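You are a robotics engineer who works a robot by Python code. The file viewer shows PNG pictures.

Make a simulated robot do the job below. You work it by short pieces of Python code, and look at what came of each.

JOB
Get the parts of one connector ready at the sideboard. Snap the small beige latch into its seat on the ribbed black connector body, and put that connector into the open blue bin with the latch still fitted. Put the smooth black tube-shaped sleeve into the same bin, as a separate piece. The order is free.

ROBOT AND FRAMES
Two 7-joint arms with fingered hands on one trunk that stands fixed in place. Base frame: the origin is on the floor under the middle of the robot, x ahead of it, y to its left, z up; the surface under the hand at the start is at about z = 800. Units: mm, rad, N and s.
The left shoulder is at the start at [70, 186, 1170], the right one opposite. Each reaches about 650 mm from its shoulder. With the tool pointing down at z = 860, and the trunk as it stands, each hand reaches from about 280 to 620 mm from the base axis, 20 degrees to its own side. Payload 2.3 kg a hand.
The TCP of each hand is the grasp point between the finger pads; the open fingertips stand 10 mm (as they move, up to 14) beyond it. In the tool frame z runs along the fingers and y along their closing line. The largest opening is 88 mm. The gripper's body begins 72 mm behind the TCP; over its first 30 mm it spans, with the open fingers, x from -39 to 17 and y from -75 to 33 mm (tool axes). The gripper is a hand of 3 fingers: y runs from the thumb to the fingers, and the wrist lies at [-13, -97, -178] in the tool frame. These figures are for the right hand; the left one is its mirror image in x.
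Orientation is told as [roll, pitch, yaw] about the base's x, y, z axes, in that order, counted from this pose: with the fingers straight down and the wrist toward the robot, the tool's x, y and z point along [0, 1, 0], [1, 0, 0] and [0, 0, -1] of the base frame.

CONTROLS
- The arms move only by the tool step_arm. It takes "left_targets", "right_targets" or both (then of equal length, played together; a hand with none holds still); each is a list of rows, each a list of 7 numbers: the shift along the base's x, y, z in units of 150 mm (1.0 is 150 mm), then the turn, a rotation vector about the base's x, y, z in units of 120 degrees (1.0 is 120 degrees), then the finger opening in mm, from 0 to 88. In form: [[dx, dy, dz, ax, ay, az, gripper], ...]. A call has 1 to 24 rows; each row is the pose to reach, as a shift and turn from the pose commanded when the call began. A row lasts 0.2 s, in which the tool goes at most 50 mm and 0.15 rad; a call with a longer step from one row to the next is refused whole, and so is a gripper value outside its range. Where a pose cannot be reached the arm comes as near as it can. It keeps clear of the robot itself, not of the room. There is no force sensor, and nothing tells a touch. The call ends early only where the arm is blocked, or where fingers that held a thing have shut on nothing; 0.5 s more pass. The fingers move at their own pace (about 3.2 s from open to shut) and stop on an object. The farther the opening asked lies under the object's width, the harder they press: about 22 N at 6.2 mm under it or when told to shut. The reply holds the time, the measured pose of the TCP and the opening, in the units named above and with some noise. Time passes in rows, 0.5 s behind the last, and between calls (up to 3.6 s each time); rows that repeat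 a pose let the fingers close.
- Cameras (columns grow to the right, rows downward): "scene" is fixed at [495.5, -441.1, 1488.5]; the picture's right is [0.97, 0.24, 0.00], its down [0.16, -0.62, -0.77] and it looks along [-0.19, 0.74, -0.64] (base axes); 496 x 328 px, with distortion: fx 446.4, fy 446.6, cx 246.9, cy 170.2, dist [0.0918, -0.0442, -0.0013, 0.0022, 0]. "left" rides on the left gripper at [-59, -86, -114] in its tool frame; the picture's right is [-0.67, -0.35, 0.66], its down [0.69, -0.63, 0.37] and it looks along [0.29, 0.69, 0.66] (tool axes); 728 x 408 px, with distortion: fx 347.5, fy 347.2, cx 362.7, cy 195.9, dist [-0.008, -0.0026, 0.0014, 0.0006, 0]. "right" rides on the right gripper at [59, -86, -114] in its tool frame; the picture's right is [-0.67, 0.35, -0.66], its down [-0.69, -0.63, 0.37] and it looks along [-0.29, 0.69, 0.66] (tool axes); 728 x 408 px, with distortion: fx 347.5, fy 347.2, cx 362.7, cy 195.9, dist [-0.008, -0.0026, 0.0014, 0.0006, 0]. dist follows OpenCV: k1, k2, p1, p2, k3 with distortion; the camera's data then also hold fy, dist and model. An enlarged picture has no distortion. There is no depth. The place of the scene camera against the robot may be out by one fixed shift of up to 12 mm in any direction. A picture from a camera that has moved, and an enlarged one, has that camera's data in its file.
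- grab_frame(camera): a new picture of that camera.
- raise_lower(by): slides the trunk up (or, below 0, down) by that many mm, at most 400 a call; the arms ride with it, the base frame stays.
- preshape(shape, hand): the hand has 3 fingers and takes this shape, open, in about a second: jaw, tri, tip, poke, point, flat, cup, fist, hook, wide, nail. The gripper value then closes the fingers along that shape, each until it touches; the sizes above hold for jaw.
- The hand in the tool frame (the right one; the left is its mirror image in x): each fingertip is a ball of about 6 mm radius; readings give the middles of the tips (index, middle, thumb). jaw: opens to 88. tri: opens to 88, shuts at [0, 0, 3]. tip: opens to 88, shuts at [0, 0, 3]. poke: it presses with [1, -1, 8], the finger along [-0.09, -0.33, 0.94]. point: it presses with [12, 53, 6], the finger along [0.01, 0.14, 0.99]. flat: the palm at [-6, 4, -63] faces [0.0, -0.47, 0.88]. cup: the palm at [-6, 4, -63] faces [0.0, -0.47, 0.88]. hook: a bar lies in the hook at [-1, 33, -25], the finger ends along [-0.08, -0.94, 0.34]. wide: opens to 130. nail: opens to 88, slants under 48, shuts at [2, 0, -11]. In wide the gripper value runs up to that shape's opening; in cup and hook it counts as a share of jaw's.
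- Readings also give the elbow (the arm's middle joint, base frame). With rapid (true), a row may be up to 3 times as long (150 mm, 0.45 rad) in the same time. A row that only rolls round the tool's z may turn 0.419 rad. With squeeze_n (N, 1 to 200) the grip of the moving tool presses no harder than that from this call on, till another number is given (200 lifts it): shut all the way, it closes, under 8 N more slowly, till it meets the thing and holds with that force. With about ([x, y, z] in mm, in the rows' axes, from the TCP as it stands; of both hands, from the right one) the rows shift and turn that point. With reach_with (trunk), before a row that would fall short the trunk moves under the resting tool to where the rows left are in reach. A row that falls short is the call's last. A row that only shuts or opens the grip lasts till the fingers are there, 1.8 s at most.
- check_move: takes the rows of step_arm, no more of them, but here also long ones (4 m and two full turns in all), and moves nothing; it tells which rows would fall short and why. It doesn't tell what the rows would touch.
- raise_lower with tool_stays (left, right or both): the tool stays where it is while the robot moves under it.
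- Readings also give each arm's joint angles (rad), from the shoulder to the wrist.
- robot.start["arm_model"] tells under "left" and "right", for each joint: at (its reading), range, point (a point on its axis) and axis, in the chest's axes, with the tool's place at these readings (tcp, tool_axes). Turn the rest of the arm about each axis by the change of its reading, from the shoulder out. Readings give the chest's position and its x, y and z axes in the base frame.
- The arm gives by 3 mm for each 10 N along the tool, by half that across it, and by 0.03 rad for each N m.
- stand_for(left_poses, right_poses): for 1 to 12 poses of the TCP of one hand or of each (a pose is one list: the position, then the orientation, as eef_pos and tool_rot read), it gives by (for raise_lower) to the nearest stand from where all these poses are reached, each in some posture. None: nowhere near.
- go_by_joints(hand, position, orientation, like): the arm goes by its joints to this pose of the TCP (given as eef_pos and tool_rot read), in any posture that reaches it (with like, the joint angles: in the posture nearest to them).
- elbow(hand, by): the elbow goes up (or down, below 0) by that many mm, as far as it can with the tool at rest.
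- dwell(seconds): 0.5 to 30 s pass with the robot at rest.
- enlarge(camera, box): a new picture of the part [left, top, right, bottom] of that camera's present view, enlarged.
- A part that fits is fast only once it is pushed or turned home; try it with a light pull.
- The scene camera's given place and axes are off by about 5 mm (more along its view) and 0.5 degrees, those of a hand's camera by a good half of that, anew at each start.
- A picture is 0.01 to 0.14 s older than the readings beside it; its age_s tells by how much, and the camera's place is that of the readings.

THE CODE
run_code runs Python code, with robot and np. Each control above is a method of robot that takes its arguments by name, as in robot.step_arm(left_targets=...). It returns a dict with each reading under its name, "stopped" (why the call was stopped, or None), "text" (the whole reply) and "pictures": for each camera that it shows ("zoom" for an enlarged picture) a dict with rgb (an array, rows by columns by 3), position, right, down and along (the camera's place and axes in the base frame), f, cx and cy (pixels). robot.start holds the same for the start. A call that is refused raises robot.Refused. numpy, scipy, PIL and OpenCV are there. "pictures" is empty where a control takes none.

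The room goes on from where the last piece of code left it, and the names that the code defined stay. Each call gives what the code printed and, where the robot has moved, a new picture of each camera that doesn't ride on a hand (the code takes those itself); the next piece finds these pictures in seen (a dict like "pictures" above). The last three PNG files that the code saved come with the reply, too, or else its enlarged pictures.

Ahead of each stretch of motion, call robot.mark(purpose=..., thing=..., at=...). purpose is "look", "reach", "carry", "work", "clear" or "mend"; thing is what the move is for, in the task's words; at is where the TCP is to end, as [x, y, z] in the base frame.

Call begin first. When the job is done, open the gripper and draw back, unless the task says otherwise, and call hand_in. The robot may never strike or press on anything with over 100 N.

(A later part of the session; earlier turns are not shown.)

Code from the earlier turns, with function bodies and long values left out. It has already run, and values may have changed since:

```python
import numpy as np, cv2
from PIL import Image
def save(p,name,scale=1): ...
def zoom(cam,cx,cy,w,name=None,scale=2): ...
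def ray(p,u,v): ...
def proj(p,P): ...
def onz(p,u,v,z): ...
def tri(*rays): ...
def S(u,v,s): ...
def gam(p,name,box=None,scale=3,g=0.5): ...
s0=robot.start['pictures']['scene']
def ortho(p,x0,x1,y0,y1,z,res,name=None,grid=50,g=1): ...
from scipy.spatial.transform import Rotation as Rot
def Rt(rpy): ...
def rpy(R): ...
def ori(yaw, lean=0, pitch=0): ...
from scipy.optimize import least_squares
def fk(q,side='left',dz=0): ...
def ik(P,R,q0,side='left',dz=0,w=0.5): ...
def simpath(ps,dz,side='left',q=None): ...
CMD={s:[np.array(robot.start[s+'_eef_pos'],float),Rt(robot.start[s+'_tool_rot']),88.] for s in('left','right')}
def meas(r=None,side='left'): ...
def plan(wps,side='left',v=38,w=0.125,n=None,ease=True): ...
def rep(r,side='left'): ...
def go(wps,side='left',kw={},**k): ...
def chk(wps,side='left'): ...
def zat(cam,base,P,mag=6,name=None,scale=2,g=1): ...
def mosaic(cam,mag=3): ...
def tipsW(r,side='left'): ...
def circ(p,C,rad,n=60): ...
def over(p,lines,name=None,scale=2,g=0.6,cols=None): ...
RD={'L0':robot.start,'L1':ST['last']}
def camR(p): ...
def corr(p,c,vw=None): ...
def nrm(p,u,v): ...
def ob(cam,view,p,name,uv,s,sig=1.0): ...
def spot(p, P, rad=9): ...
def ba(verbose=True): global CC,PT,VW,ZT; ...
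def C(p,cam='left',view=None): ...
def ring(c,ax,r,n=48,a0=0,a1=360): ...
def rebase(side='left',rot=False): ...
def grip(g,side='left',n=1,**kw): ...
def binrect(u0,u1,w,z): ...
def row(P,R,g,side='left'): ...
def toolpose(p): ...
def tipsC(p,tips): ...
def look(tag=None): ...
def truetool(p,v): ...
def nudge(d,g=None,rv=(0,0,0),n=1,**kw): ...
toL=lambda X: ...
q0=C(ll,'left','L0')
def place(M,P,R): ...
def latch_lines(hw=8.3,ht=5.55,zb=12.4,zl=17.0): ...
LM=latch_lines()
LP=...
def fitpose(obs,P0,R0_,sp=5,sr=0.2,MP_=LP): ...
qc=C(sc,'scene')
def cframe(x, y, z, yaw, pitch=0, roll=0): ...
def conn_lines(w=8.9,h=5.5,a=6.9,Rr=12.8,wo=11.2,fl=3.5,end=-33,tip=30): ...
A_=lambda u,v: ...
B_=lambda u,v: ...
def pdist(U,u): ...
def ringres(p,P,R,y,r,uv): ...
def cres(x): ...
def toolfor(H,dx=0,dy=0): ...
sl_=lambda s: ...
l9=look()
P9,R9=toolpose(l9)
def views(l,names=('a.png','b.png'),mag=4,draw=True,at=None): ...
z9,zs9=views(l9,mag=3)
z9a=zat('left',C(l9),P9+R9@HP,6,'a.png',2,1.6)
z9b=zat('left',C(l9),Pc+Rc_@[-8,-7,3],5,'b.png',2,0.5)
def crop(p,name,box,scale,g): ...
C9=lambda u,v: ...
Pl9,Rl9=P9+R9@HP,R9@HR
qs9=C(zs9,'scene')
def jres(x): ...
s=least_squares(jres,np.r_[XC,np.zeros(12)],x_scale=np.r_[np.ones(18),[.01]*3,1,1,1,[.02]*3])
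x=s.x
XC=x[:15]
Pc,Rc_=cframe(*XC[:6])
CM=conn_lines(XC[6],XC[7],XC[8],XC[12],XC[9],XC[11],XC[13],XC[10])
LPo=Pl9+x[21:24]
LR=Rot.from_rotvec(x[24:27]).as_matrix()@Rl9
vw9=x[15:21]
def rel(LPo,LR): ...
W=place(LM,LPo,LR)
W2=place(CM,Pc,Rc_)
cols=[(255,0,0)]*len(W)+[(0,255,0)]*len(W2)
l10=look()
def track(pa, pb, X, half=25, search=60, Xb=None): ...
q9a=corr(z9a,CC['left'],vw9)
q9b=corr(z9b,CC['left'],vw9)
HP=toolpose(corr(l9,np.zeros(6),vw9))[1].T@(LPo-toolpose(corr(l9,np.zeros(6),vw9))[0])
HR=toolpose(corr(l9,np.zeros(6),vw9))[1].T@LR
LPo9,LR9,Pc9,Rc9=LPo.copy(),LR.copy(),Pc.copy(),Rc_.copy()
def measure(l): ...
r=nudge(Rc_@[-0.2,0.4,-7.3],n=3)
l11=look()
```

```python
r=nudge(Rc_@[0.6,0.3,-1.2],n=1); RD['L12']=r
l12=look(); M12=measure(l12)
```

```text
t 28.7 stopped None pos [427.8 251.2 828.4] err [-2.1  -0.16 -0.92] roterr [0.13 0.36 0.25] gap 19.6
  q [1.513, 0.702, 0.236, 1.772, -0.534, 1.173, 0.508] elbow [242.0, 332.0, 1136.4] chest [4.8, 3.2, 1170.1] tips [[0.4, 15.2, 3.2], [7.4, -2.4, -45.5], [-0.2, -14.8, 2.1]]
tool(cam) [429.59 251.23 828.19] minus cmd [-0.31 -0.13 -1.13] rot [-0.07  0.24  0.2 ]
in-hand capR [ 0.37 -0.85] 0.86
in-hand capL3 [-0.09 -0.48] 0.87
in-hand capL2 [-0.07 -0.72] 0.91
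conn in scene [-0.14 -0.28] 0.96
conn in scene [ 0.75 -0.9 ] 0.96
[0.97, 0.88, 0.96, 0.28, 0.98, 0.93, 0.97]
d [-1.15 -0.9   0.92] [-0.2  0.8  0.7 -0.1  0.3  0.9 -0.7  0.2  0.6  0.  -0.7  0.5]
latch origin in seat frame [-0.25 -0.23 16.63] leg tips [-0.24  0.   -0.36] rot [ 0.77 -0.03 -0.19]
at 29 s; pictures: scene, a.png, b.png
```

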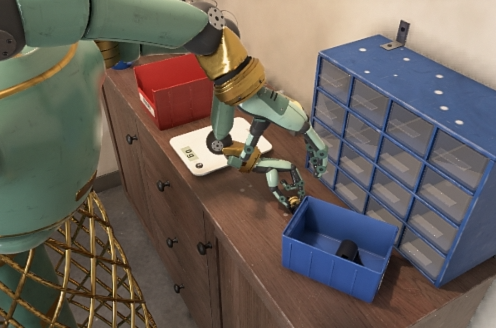

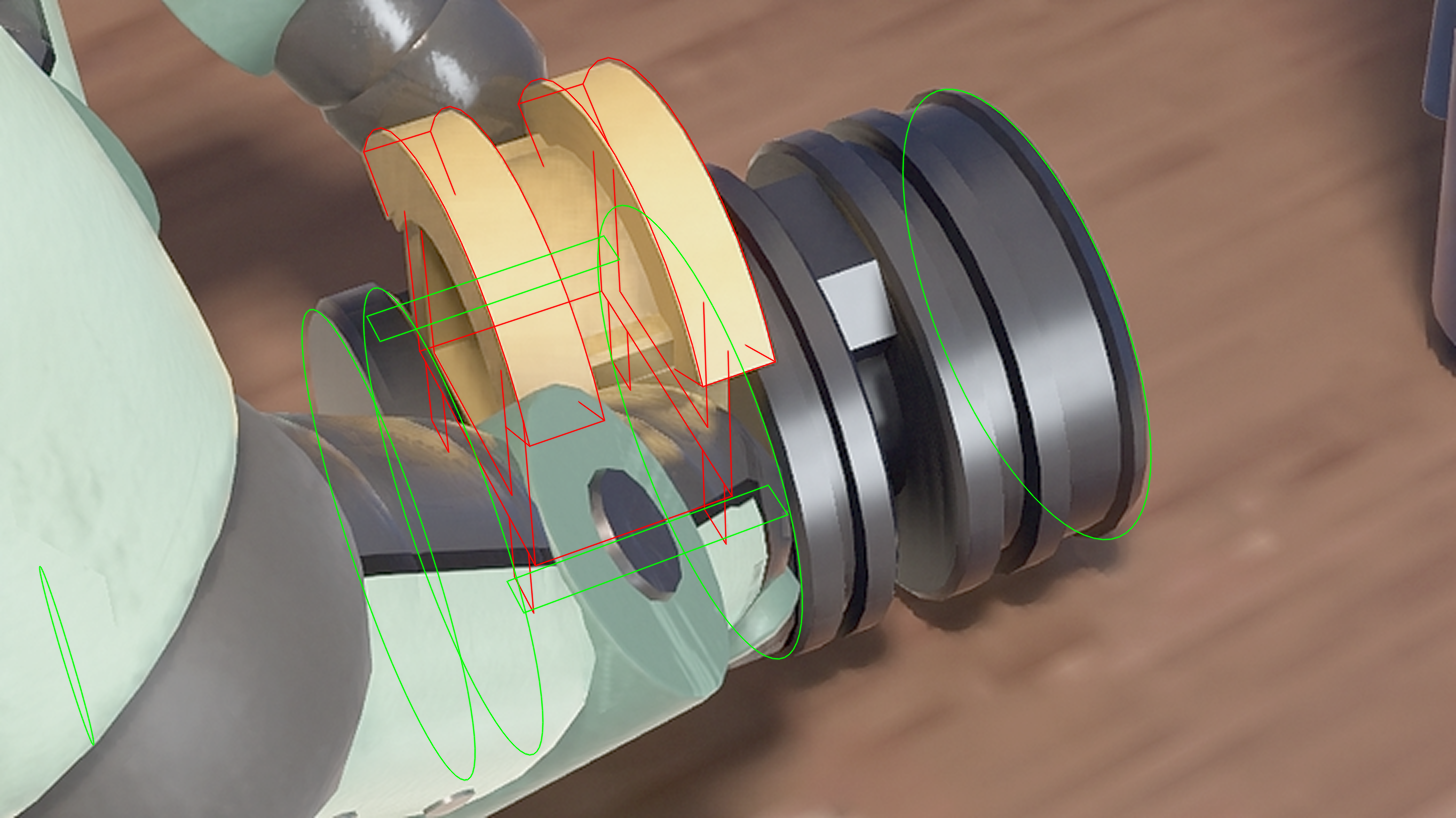

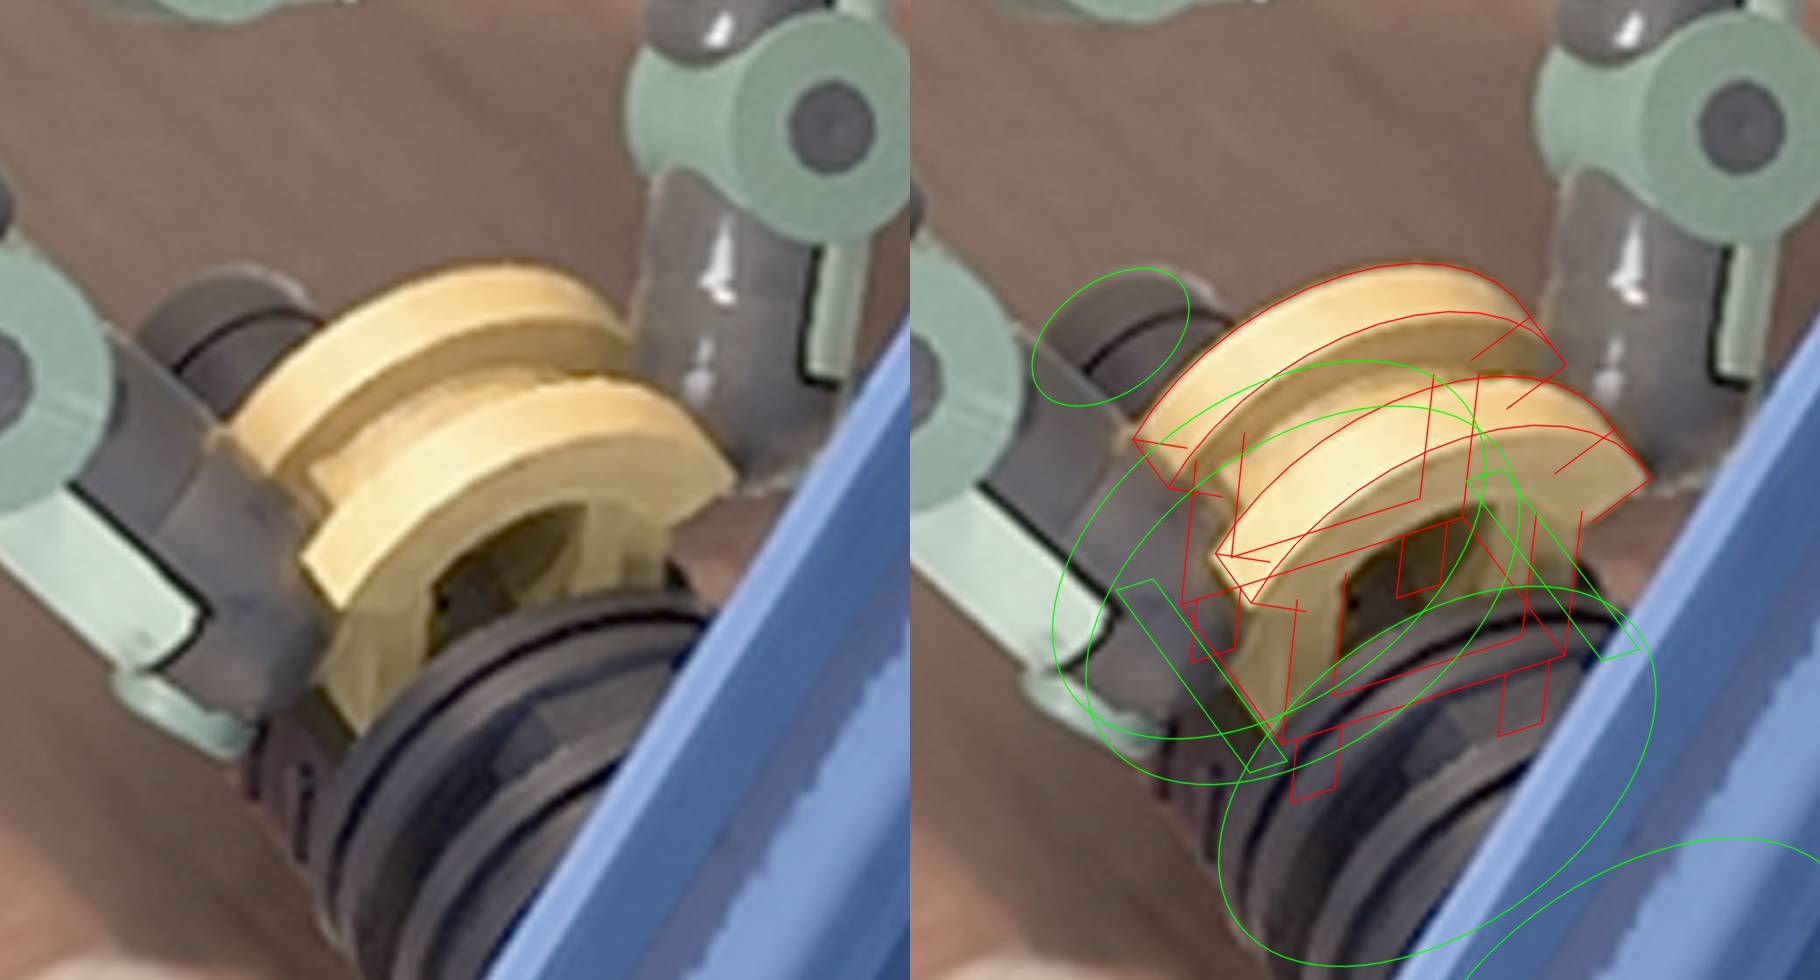

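```python
robot.mark(purpose='clear',thing='small beige latch',at=list(map(float,CMD['left'][0])))
r=grip(31); RD['L13']=r
l13=look()
def seat(H,dx=0,dy=0): return Pc+Rc_@[dx,dy,H],Rc_@np.diag([1,-1,-1.])
def pics(l,H=5.56,vw=None,mag=3.5):
    zb=zat('left',C(l),Pc+Rc_@[-4,-5,6],mag); zs=zat('scene',C(s0,'scene'),Pc9+[0,0,18],6); qs=C(zs,'scene'); qb=corr(zb,CC['left'],vw)
    W=place(LM,*seat(H)); W2=place(CM,Pc,Rc_); cols=[(255,0,0)]*len(W)+[(0,255,0)]*len(W2)
    over(qb,[],'a.png',2,0.65,cols)
    Image.fromarray(np.hstack([over(qs,L_,None,7,0.65,cols)[700:1680,1260:2170] for L_ in([],W+W2)])).save('b.png')
    return zb,qs
z13,qs13=pics(l13)
```

```text
t 30.2 stopped None pos [427.8 251.4 828.2] err [-2.1   0.04 -1.12] roterr [0.13 0.36 0.25] gap 30.1
  q [1.513, 0.702, 0.236, 1.772, -0.534, 1.173, 0.508] elbow [245.5, 330.5, 1138.2] chest [5.0, 3.4, 1170.0] tips [[0.2, 21.7, 2.9], [7.2, -3.4, -40.5], [-0.4, -22.6, 1.6]]
tool(cam) [429.54 251.27 827.96] minus cmd [-0.36 -0.09 -1.36] rot [-0.05  0.27  0.21]
at 30 s; pictures: scene, a.png, b.png
```

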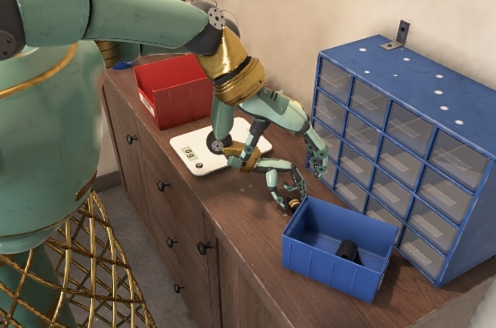

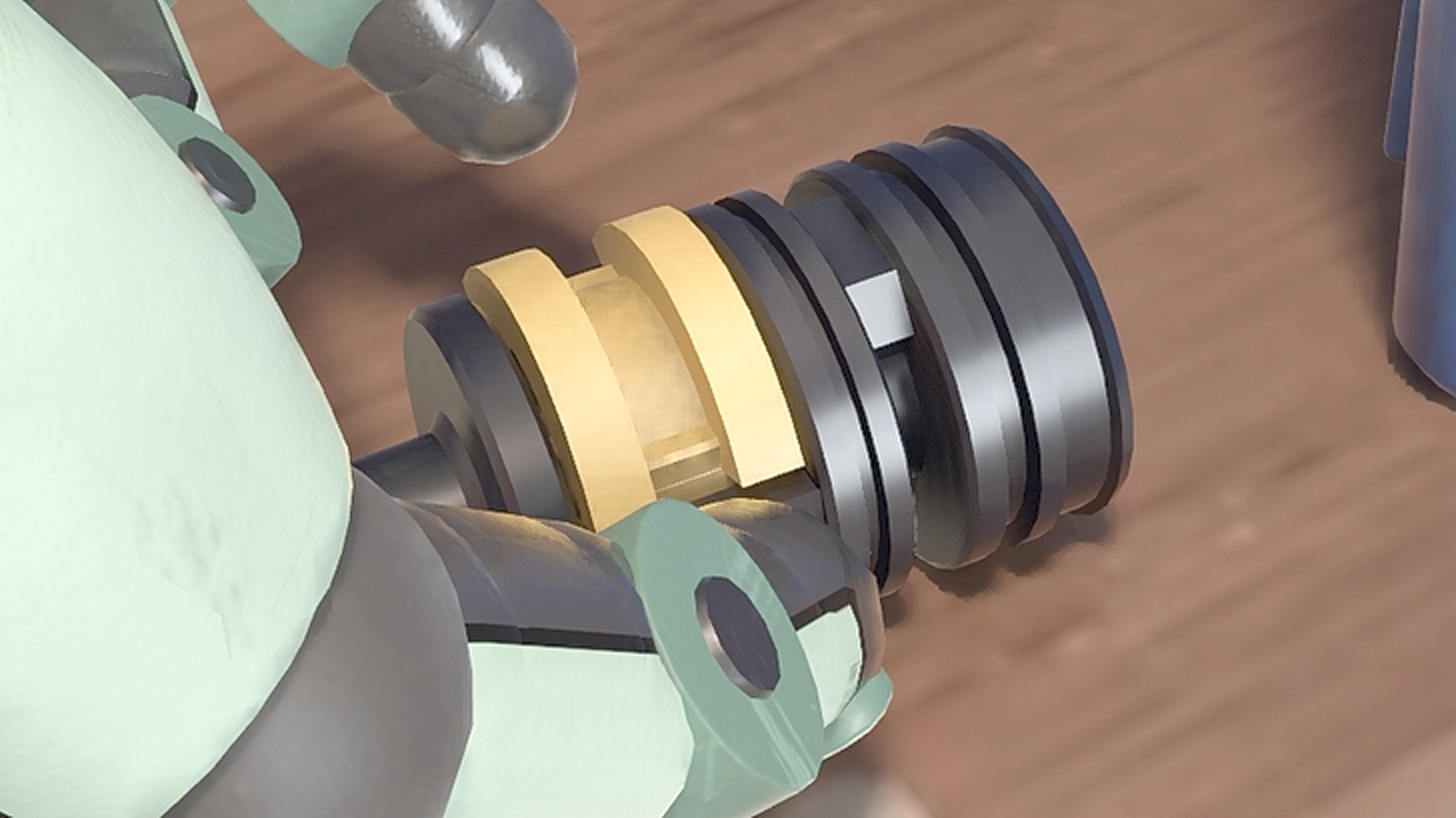

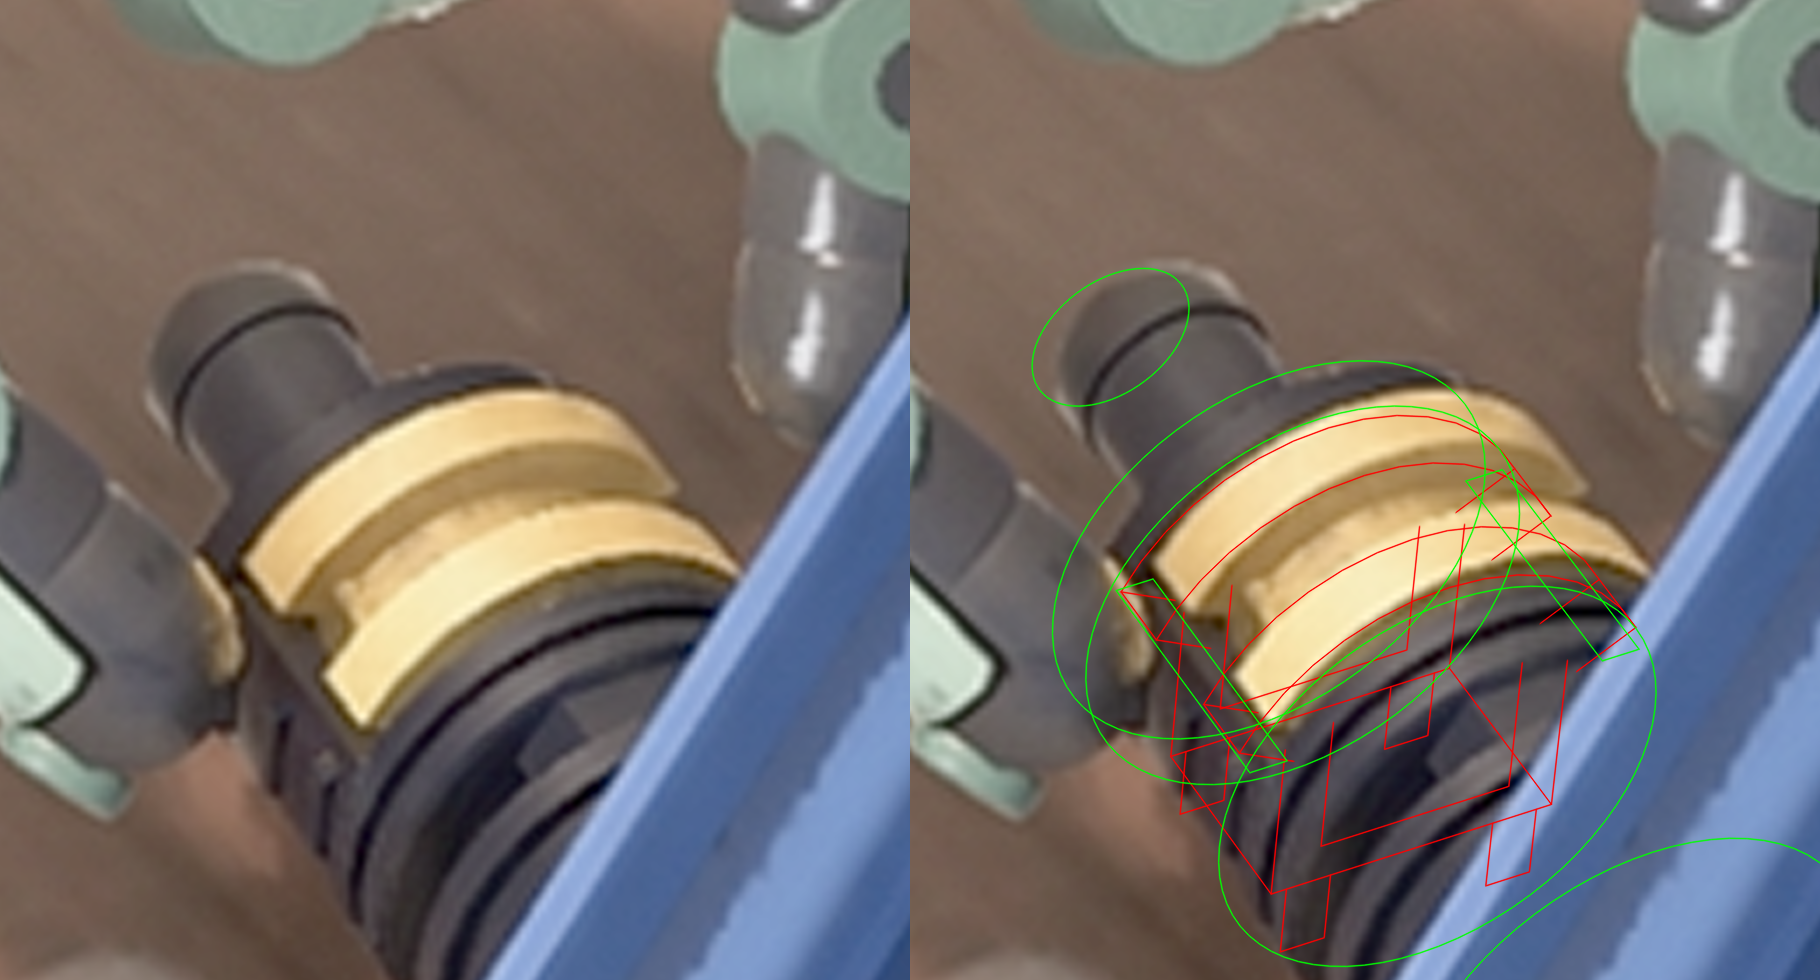

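```python
K1=Rc9.T@(tri(ray(q0,*A_(393,254)),ray(q9b,*S(888,166,2)))[0]-Pc9); K2=Rc9.T@(tri(ray(q0,*A_(452,278)),ray(q9b,*S(914,254,2)))[0]-Pc9); print(K1,K2)
l13b=look()
z13a=zat('left',C(l13b),Pc+Rc_@[-2,-5,8],6,'a.png',2,0.6)
zs13=zat('scene',C(s0,'scene'),Pc9+[0,0,18],6); crop(zs13,'b.png',(190,130,310,250),9,0.6)
print(np.abs(zs13['rgb'].astype(float)-qs13['rgb'])[130:250,190:310].mean())
```

```text
[ -3.74 -16.7   11.77] [ -6.12 -16.63   8.53]
tool(cam) [429.54 251.27 827.96] minus cmd [-0.36 -0.09 -1.36] rot [-0.05  0.27  0.21]
0.8083564814814815
at 30 s; pictures: a.png, b.png
```

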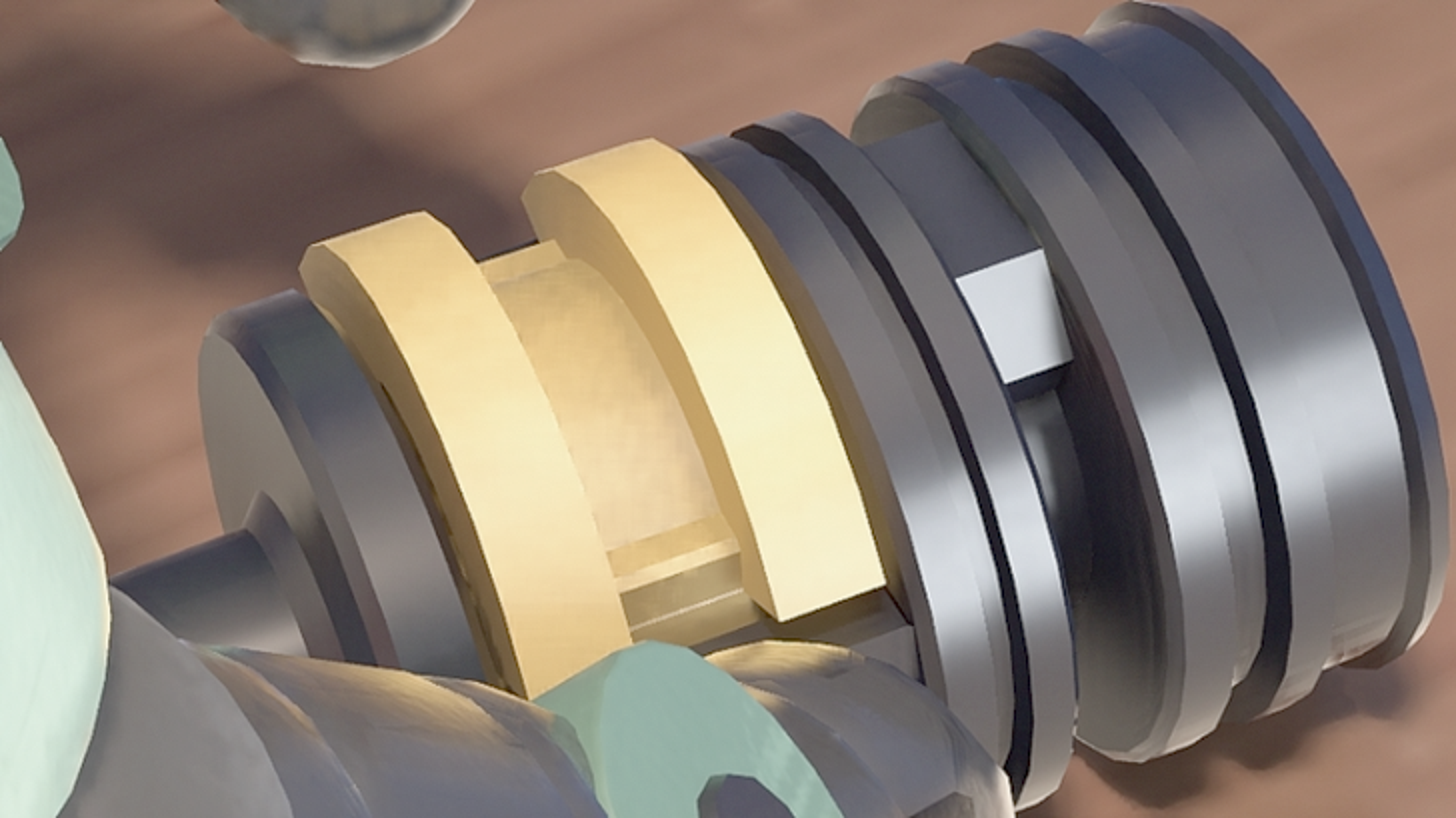

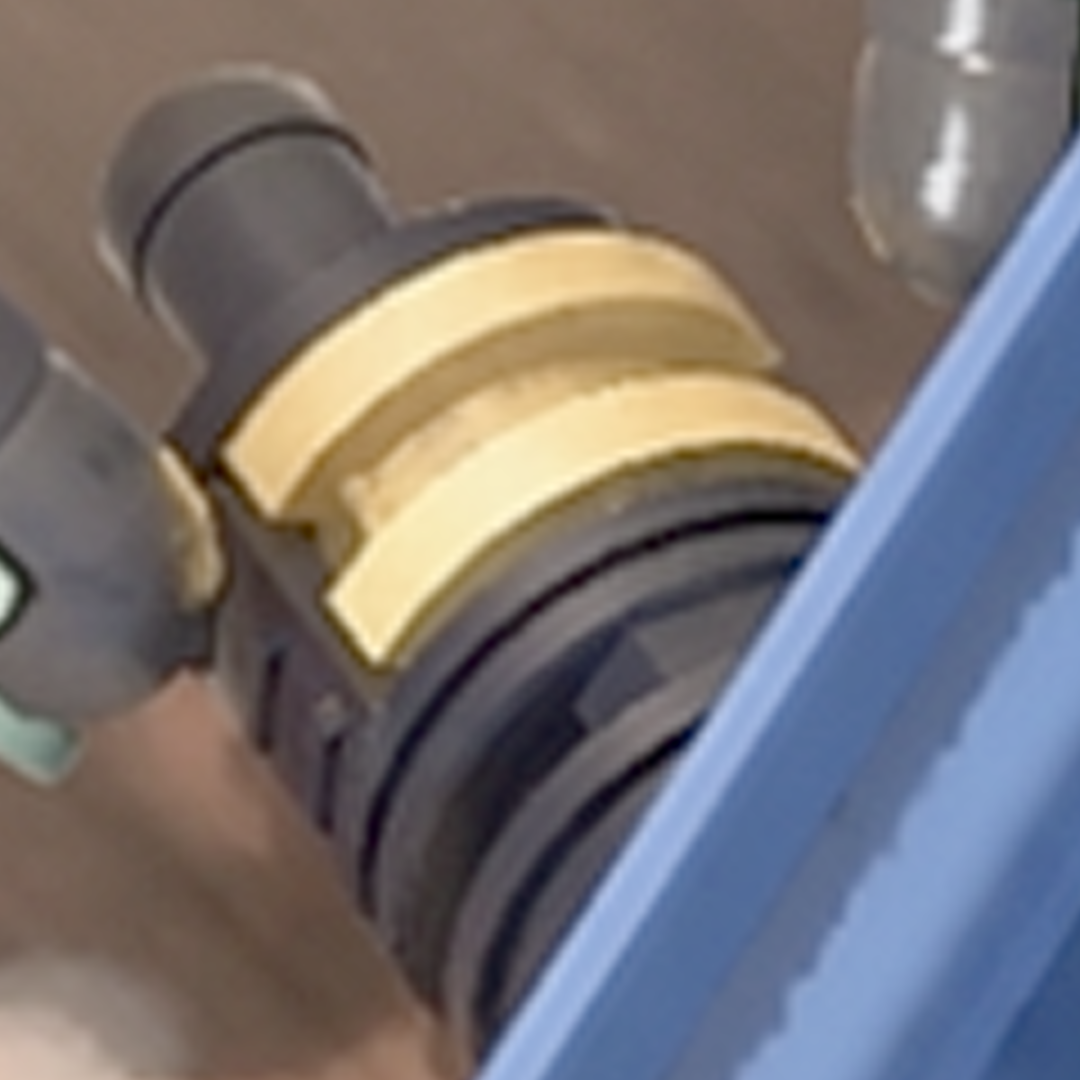

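```python
D9=lambda u,v:((u+.5)/9-.5+190,(v+.5)/9-.5+130)
w_,h_,a_,wo_,tip_,fl_,Rr_,end_,Re_=XC[6:]
def fitboth(zh,hl,hc,hr,qs,sl_,sc_,vw0,sv=0.4,x0=None):
    def f(x):
        P,R=cframe(x[0],x[1],XC[2],x[2],0,x[3]); vw=vw0+x[4:10]; q=corr(zh,CC['left'],vw)
        Lp=P+R@x[10:13]; Lr=R@Rot.from_rotvec(x[13:16]).as_matrix()@np.diag([1,-1,-1.]); e=[]
        for k,uv in hl.items(): e+=list((proj(q,Lp+Lr@LP[k])[0]-S(*uv,2))*0.7)
        for X,uv in hc: e+=list((proj(q,P+R@X)[0]-S(*uv,2))*0.7)
        for y,r_,uv in hr: e+=list(0.4*np.array(ringres(q,P,R,y,r_,[S(*u,2) for u in uv])))
        for k,uv in sl_.items(): e+=list((proj(qs,Lp+Lr@LP[k])[0]-uv)*2)
        for X,uv in sc_: e+=list((proj(qs,P+R@X)[0]-uv)*3)
        return np.r_[e,x[4:7]/sv,x[7:10]/0.002,x[13:16]/0.05]
    s=least_squares(f,np.r_[Pc[0],Pc[1],XC[3],XC[5],np.zeros(6),0,0,6.5,0,0,0],x_scale=np.r_[np.ones(7),[.01]*3,1,1,1,[.02]*3]); x=s.x
    print('conn',x[:4],'cam',vw0[:3]+x[4:7],'latch in seat',x[10:13],np.degrees(x[13:16])); print(s.fun.round(1)); return x
qs13=C(zs13,'scene')
Xb=np.array([0,24,3.]); uvb,m=track(qc,qs13,Pc9+Rc9@Xb,12,10); print(uvb-proj(qs13,Pc9+Rc9@Xb)[0],m)
vw13=vw9+np.r_[-1.15,-0.9,0.92,0,0,0]
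x13=fitboth(z13a,{'capL2':(779,622),'capL3':(886,583),'capR':(299,270),'capR2':(523,197)},[(K1,(1043,249)),(K2,(1073,359)),((-wo_,-a_,h_),(911,624))],
  [(end_,Re_,[(1235,50),(1330,175),(1400,320),(1440,470)]),(a_+.2,Rr_-.2,[(340,338),(400,450),(450,570),(484,680)])],
  qs13,{'capL':D9(222,455),'capL1':D9(273,522),'capL2':D9(327,601),'capL3':D9(378,667),'capR1':D9(783,358)},[(Xb,uvb)],vw13)
```

```text
[ 2.85 -0.85] 0.92440635
conn [431.86 249.71  38.7    0.55] cam [ 0.88  0.27 -0.26] latch in seat [ 0.52 -0.24  6.97] [-0.28 -0.46 -0.79]
[ 0.8 -0.  -0.3  0.5  0.2 -0.3 -0.7 -0.2 -1.   0.5 -0.4  0.5 -0.4 -0.1
 -0.9 -1.  -0.5 -0.2  0.2 -0.2 -0.1 -0.8  0.9  0.4 -0.5 -0.8  0.8  0.1
 -0.5 -0.7 -0.5  0.9  0.   0.2 -0.5  0.2 -0.   0.2  0.1  0.3 -0.1 -0.2
 -0.3]
at 30 s; pictures: none, as the robot has not moved
```

```python
XC[0],XC[1],XC[3],XC[5]=x13[:4]; Pc,Rc_=cframe(*XC[:6])
CMD['left'][0]=toolpose(corr(l13,np.zeros(6),vw13+x13[4:10]))[0]; print(CMD['left'][0])
Rp=ori(38.7,5); Pp=Pc+Rc_@[0.3,-0.1,0]; Pp[2]=840
Rn=CMD['left'][1]; rv=Rot.from_matrix(Rp@Rn.T).as_rotvec()
wps=[(CMD['left'][0]+[0,0,15],sl_(0.15),31),(Pp+[0,0,7],sl_(0.5),0),(Pp,Rp,0)]
rows=plan(wps,v=12); ck=robot.check_move(left_targets=rows); print(len(rows),ck['text'],[(round(x[2]*150),round(x[6])) for x in rows])
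if 'every row' in ck['text']:
    robot.mark(purpose='reach',thing='small beige latch',at=list(map(float,Pp)))
    r=go(wps,v=12,kw={'squeeze_n':20}); RD['L14']=r
    l14=look()
    z14=zat('left',C(l14),Pc+Rc_@[0,-3,12],3.5,'a.png',2,0.65)
    zs14=zat('scene',C(s0,'scene'),Pc9+[0,0,18],6); q=C(zs14,'scene')
    Image.fromarray(over(q,[circ(q,Pp+Rp@t,6) for t in (r['left_fingertips'][0],r['left_fingertips'][2])],None,5,0.65)[310:1310,640:1840]).save('b.png')
```

```text
[430.4  251.85 827.8 ]
8 every row is in reach
left fingertips at the last pose, as now bent (base frame): [[447.0, 263.0, 837.0], [421.0, 256.0, 879.0], [413.0, 236.0, 838.0]] [(5, 31), (15, 31), (18, 19), (19, 1), (19, 0), (17, 0), (14, 0), (12, 0)]
8 rows
t 32.3 stopped None pos [432.3 249.8 838.2] err [ 0.15 -0.02 -1.8 ] roterr [ 0.06  0.05 -0.03] gap 0.1
  q [1.909, 0.15, 0.019, 1.826, 0.553, 0.616, -0.019] elbow [291.2, 220.5, 1224.5] chest [5.6, 1.9, 1172.5] tips [[-1.3, 4.2, 2.8], [7.2, -3.4, -40.5], [-0.3, -6.0, 2.7]]
tool(cam) [431.96 250.5  839.29] minus cmd [-0.19  0.68 -0.71] rot [-0.05  0.04  0.03]
at 32 s; pictures: scene, a.png, b.png
```

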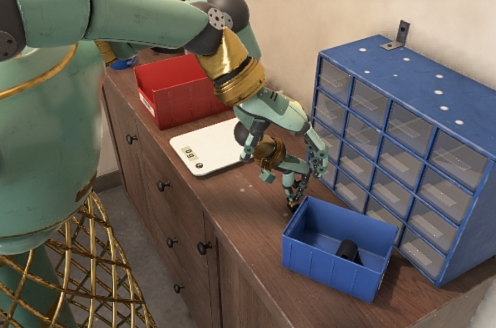

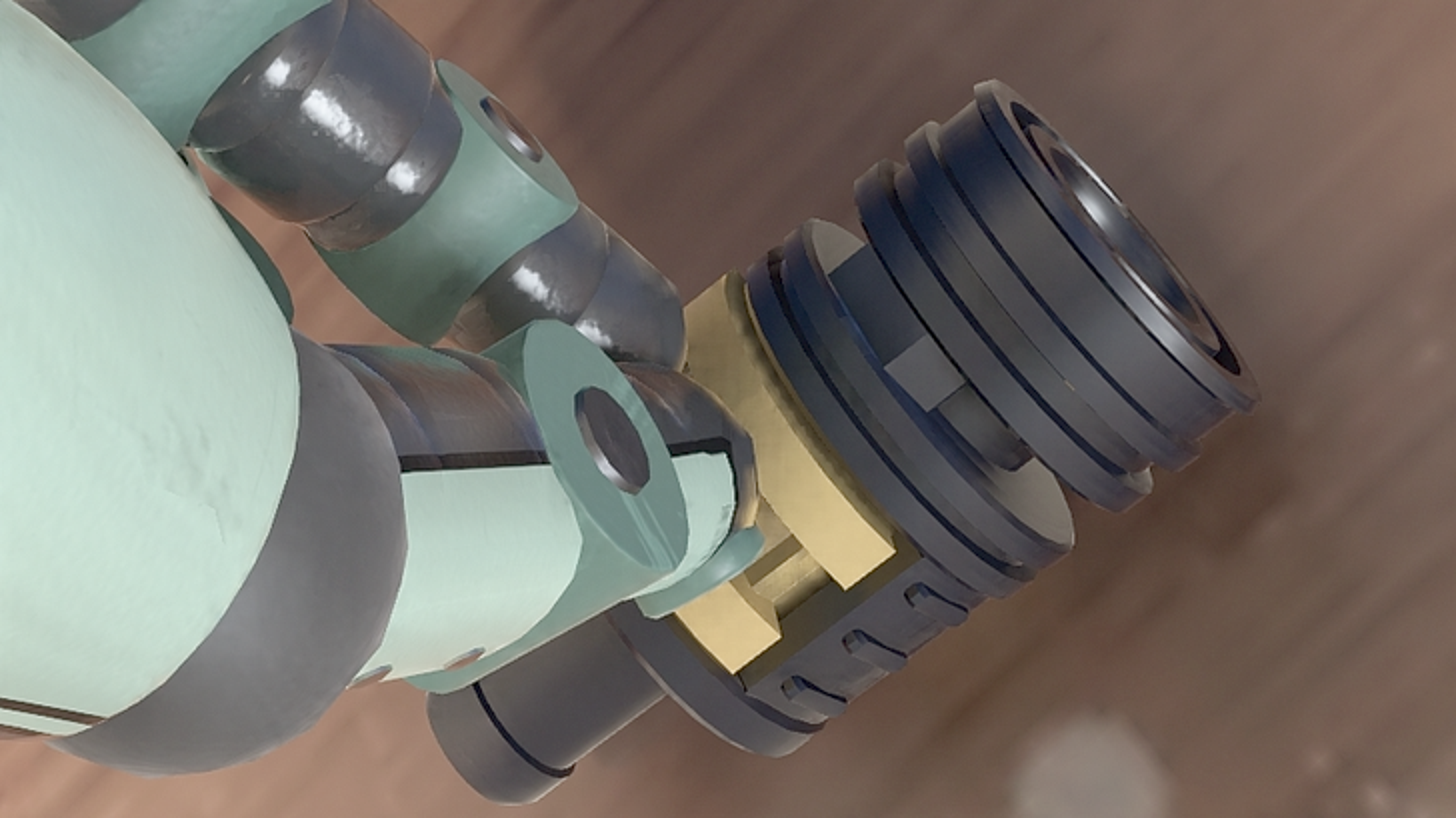

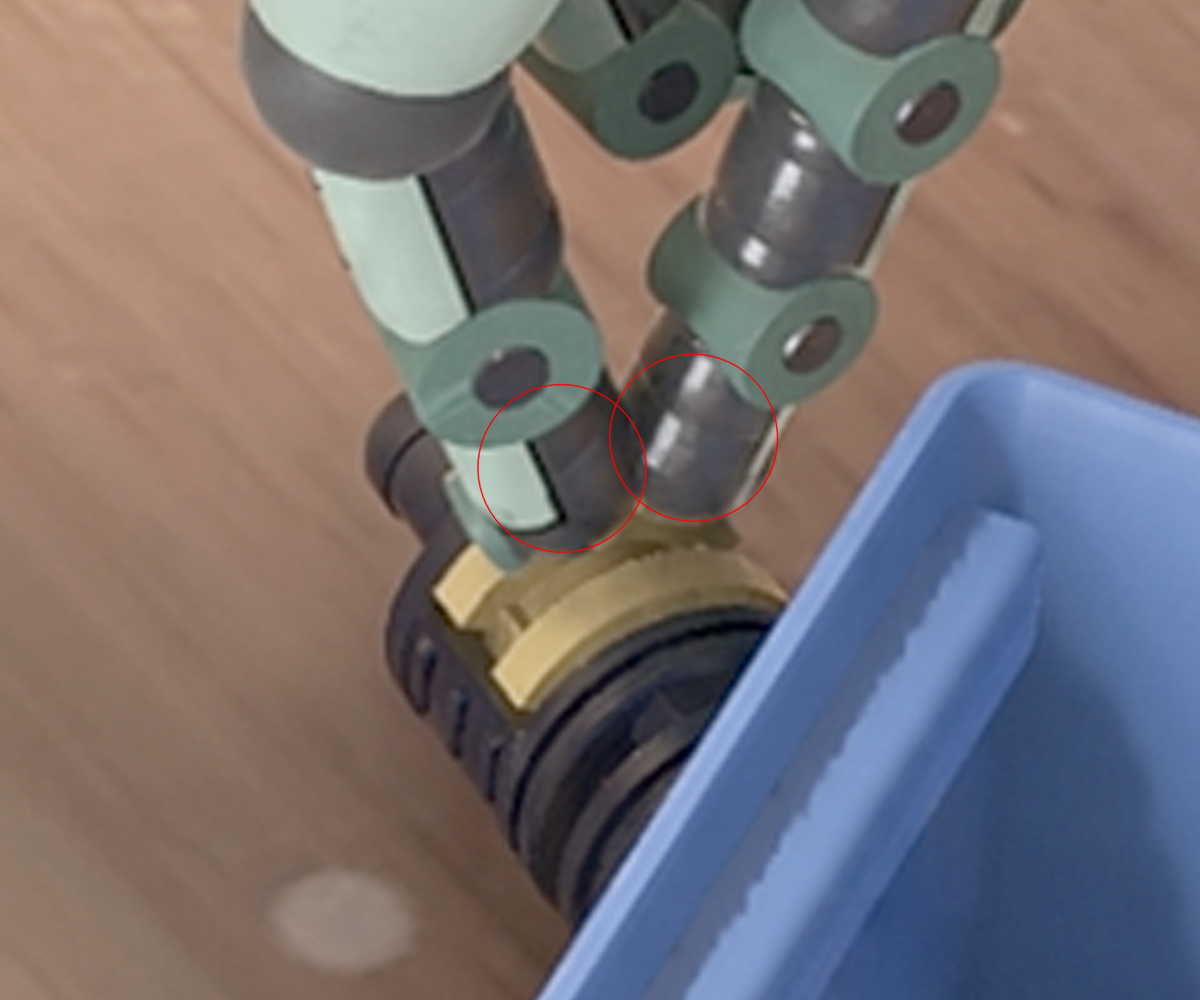

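```python
def fithand(zh,hl,hc,latch0,sl=0.1,s=2):
    # camera shift against the connector, and latch pose in the seat
    def f(x):
        q=corr(zh,CC['left'],x[:6]); Lp=Pc+Rc_@x[6:9]; Lr=Rc_@Rot.from_rotvec(x[9:12]).as_matrix()@np.diag([1,-1,-1.]); e=[]
        for k,uv in hl.items(): e+=list((proj(q,Lp+Lr@LP[k])[0]-S(*uv,s)))
        for X,uv in hc: e+=list((proj(q,Pc+Rc_@X)[0]-S(*uv,s)))
        return np.r_[e,x[:3]/0.8,x[3:6]/0.002,(x[6:9]-latch0[:3])/sl,(x[9:12]-latch0[3:])/0.01]
    r=least_squares(f,np.r_[np.zeros(6),latch0],x_scale=[1,1,1,.01,.01,.01]*2); print('cam',r.x[:3],'latch',r.x[6:9],r.fun.round(1)); return r.x
x14=fithand(z14,{'capL':(733,675),'capL1':(781,637),'capL2':(846,589),'capL3':(895,550)},[((-wo_,a_,h_),(747,690)),((-wo_,-a_,h_),(922,559))],x13[10:16])
P14,R14=toolpose(corr(l14,np.zeros(6),x14[:6])); print('TCP in seat',Rc_.T@(P14-Pc),P14)
for t in ([-0.6,5,3],[-0.1,-6.4,2.8]): print(Rc_.T@(P14+R14@t-Pc))
q=corr(z14,CC['left'],x14[:6]); over(q,place(CM,Pc,Rc_)+[circ(q,P14+R14@t,6) for t in ([-0.6,5,3],[-0.1,-6.4,2.8])],'a.png')
z14b=zat('left',C(l14),Pc+Rc_@[-10,0,6],6,'b.png',2,0.55)
```

```text
cam [ 0.52 -0.06  0.55] latch [ 0.53 -0.18  7.  ] [ 0.6 -1.2  0.3 -0.  -0.  -0.1 -0.1  1.  -1.7  1.6  0.8 -1.5  0.7 -0.1
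  0.7  0.2 -0.2 -0.1  0.1  0.6  0.3 -0.   0.4  0.1]
TCP in seat [ 0.77  0.13 26.19] [432.56 250.47 839.89]
[ 5.8  -0.73 23.3 ]
[-5.6  -0.22 23.35]
at 32 s; pictures: a.png, b.png
```

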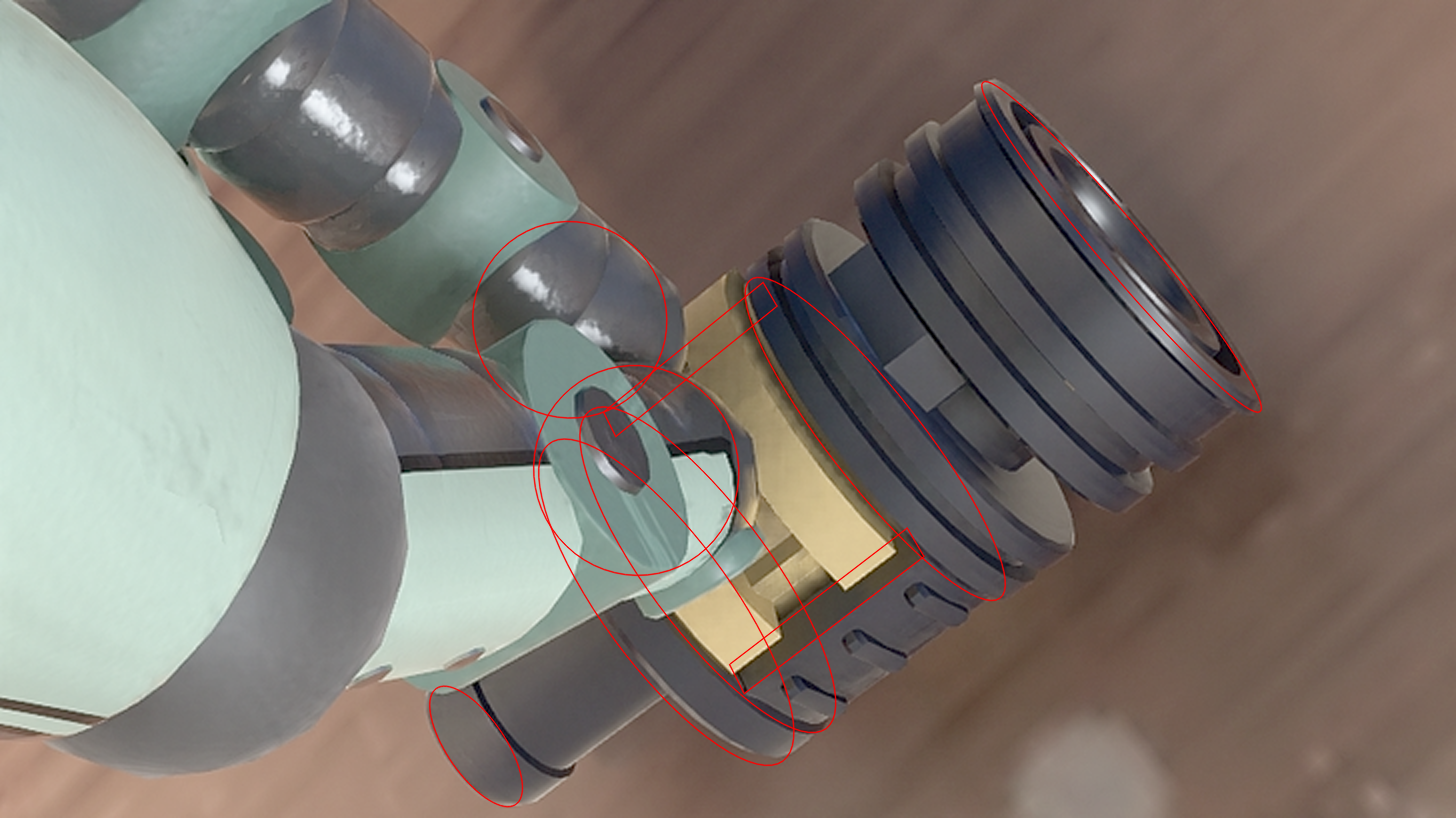

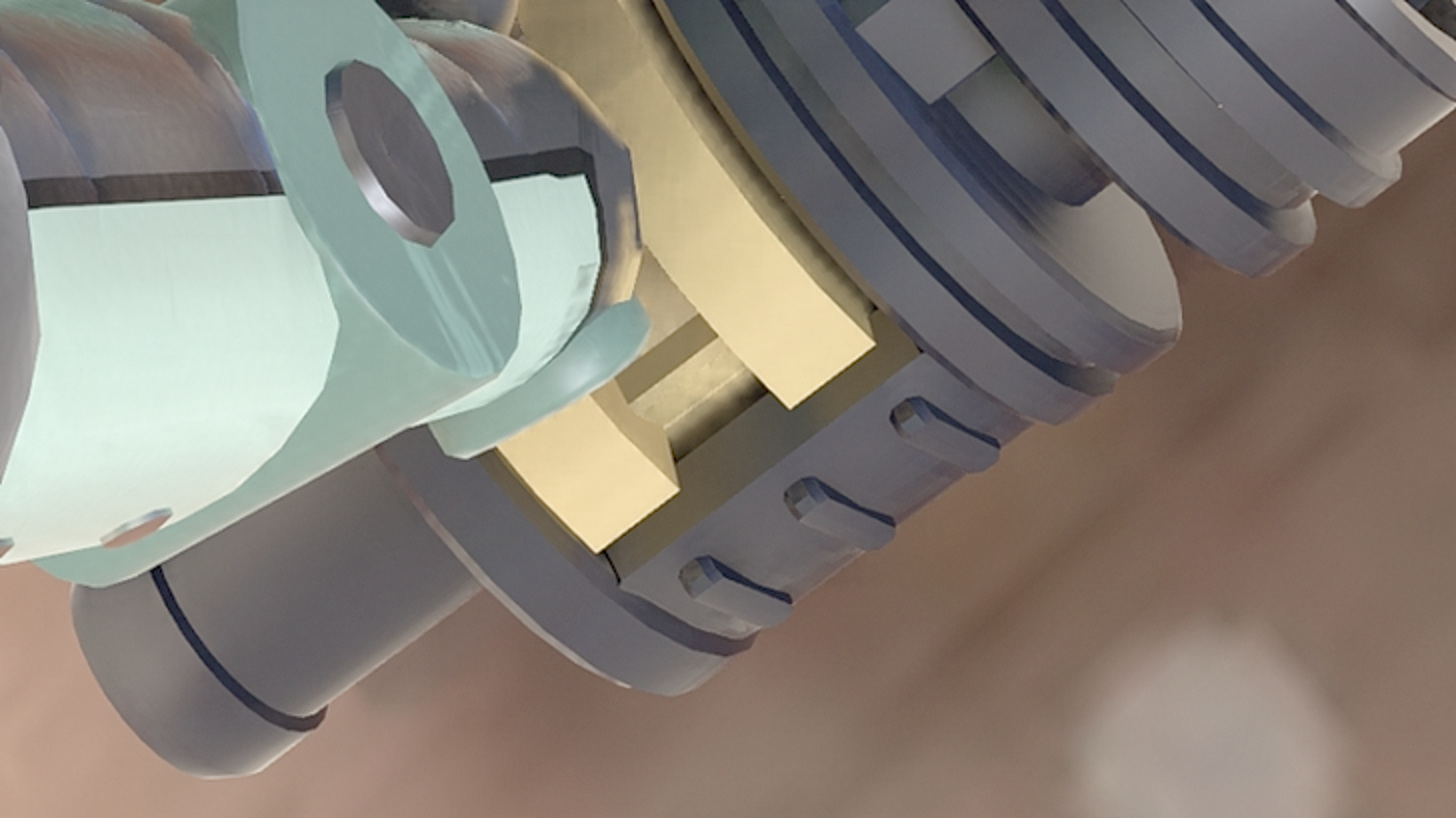

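```python
CMD['left'][0]=P14.copy()
robot.mark(purpose='work',thing='small beige latch',at=list(map(float,P14+[0,0,-9.5])))
r=nudge(Rc_@[0.1,0.3,-9.5],n=5); RD['L15']=r
l15=look()
z15b=zat('left',C(l15),Pc+Rc_@[-10,0,6],6,'a.png',2,0.55)
zs15=zat('scene',C(s0,'scene'),Pc9+[0,0,18],6)
Image.fromarray(np.hstack([over(z,[],None,7,0.65)[700:1680,1260:2170] for z in (zs14,zs15)])).save('b.png')
```

```text
t 33.8 stopped None pos [430.9 250.7 832.8] err [-1.48 -0.    2.41] roterr [ 0.14 -0.33 -0.03] gap 0.1
  q [1.878, 0.154, 0.024, 1.798, 0.546, 0.621, -0.014] elbow [291.0, 220.7, 1213.0] chest [3.8, 1.0, 1171.7] tips [[-1.9, 0.6, 3.3], [7.0, -3.1, -46.5], [2.2, -5.4, 2.2]]
tool(cam) [430.97 250.73 834.54] minus cmd [-1.41  0.03  4.15] rot [-0.05 -0.19  0.06]
at 34 s; pictures: scene, a.png, b.png
```

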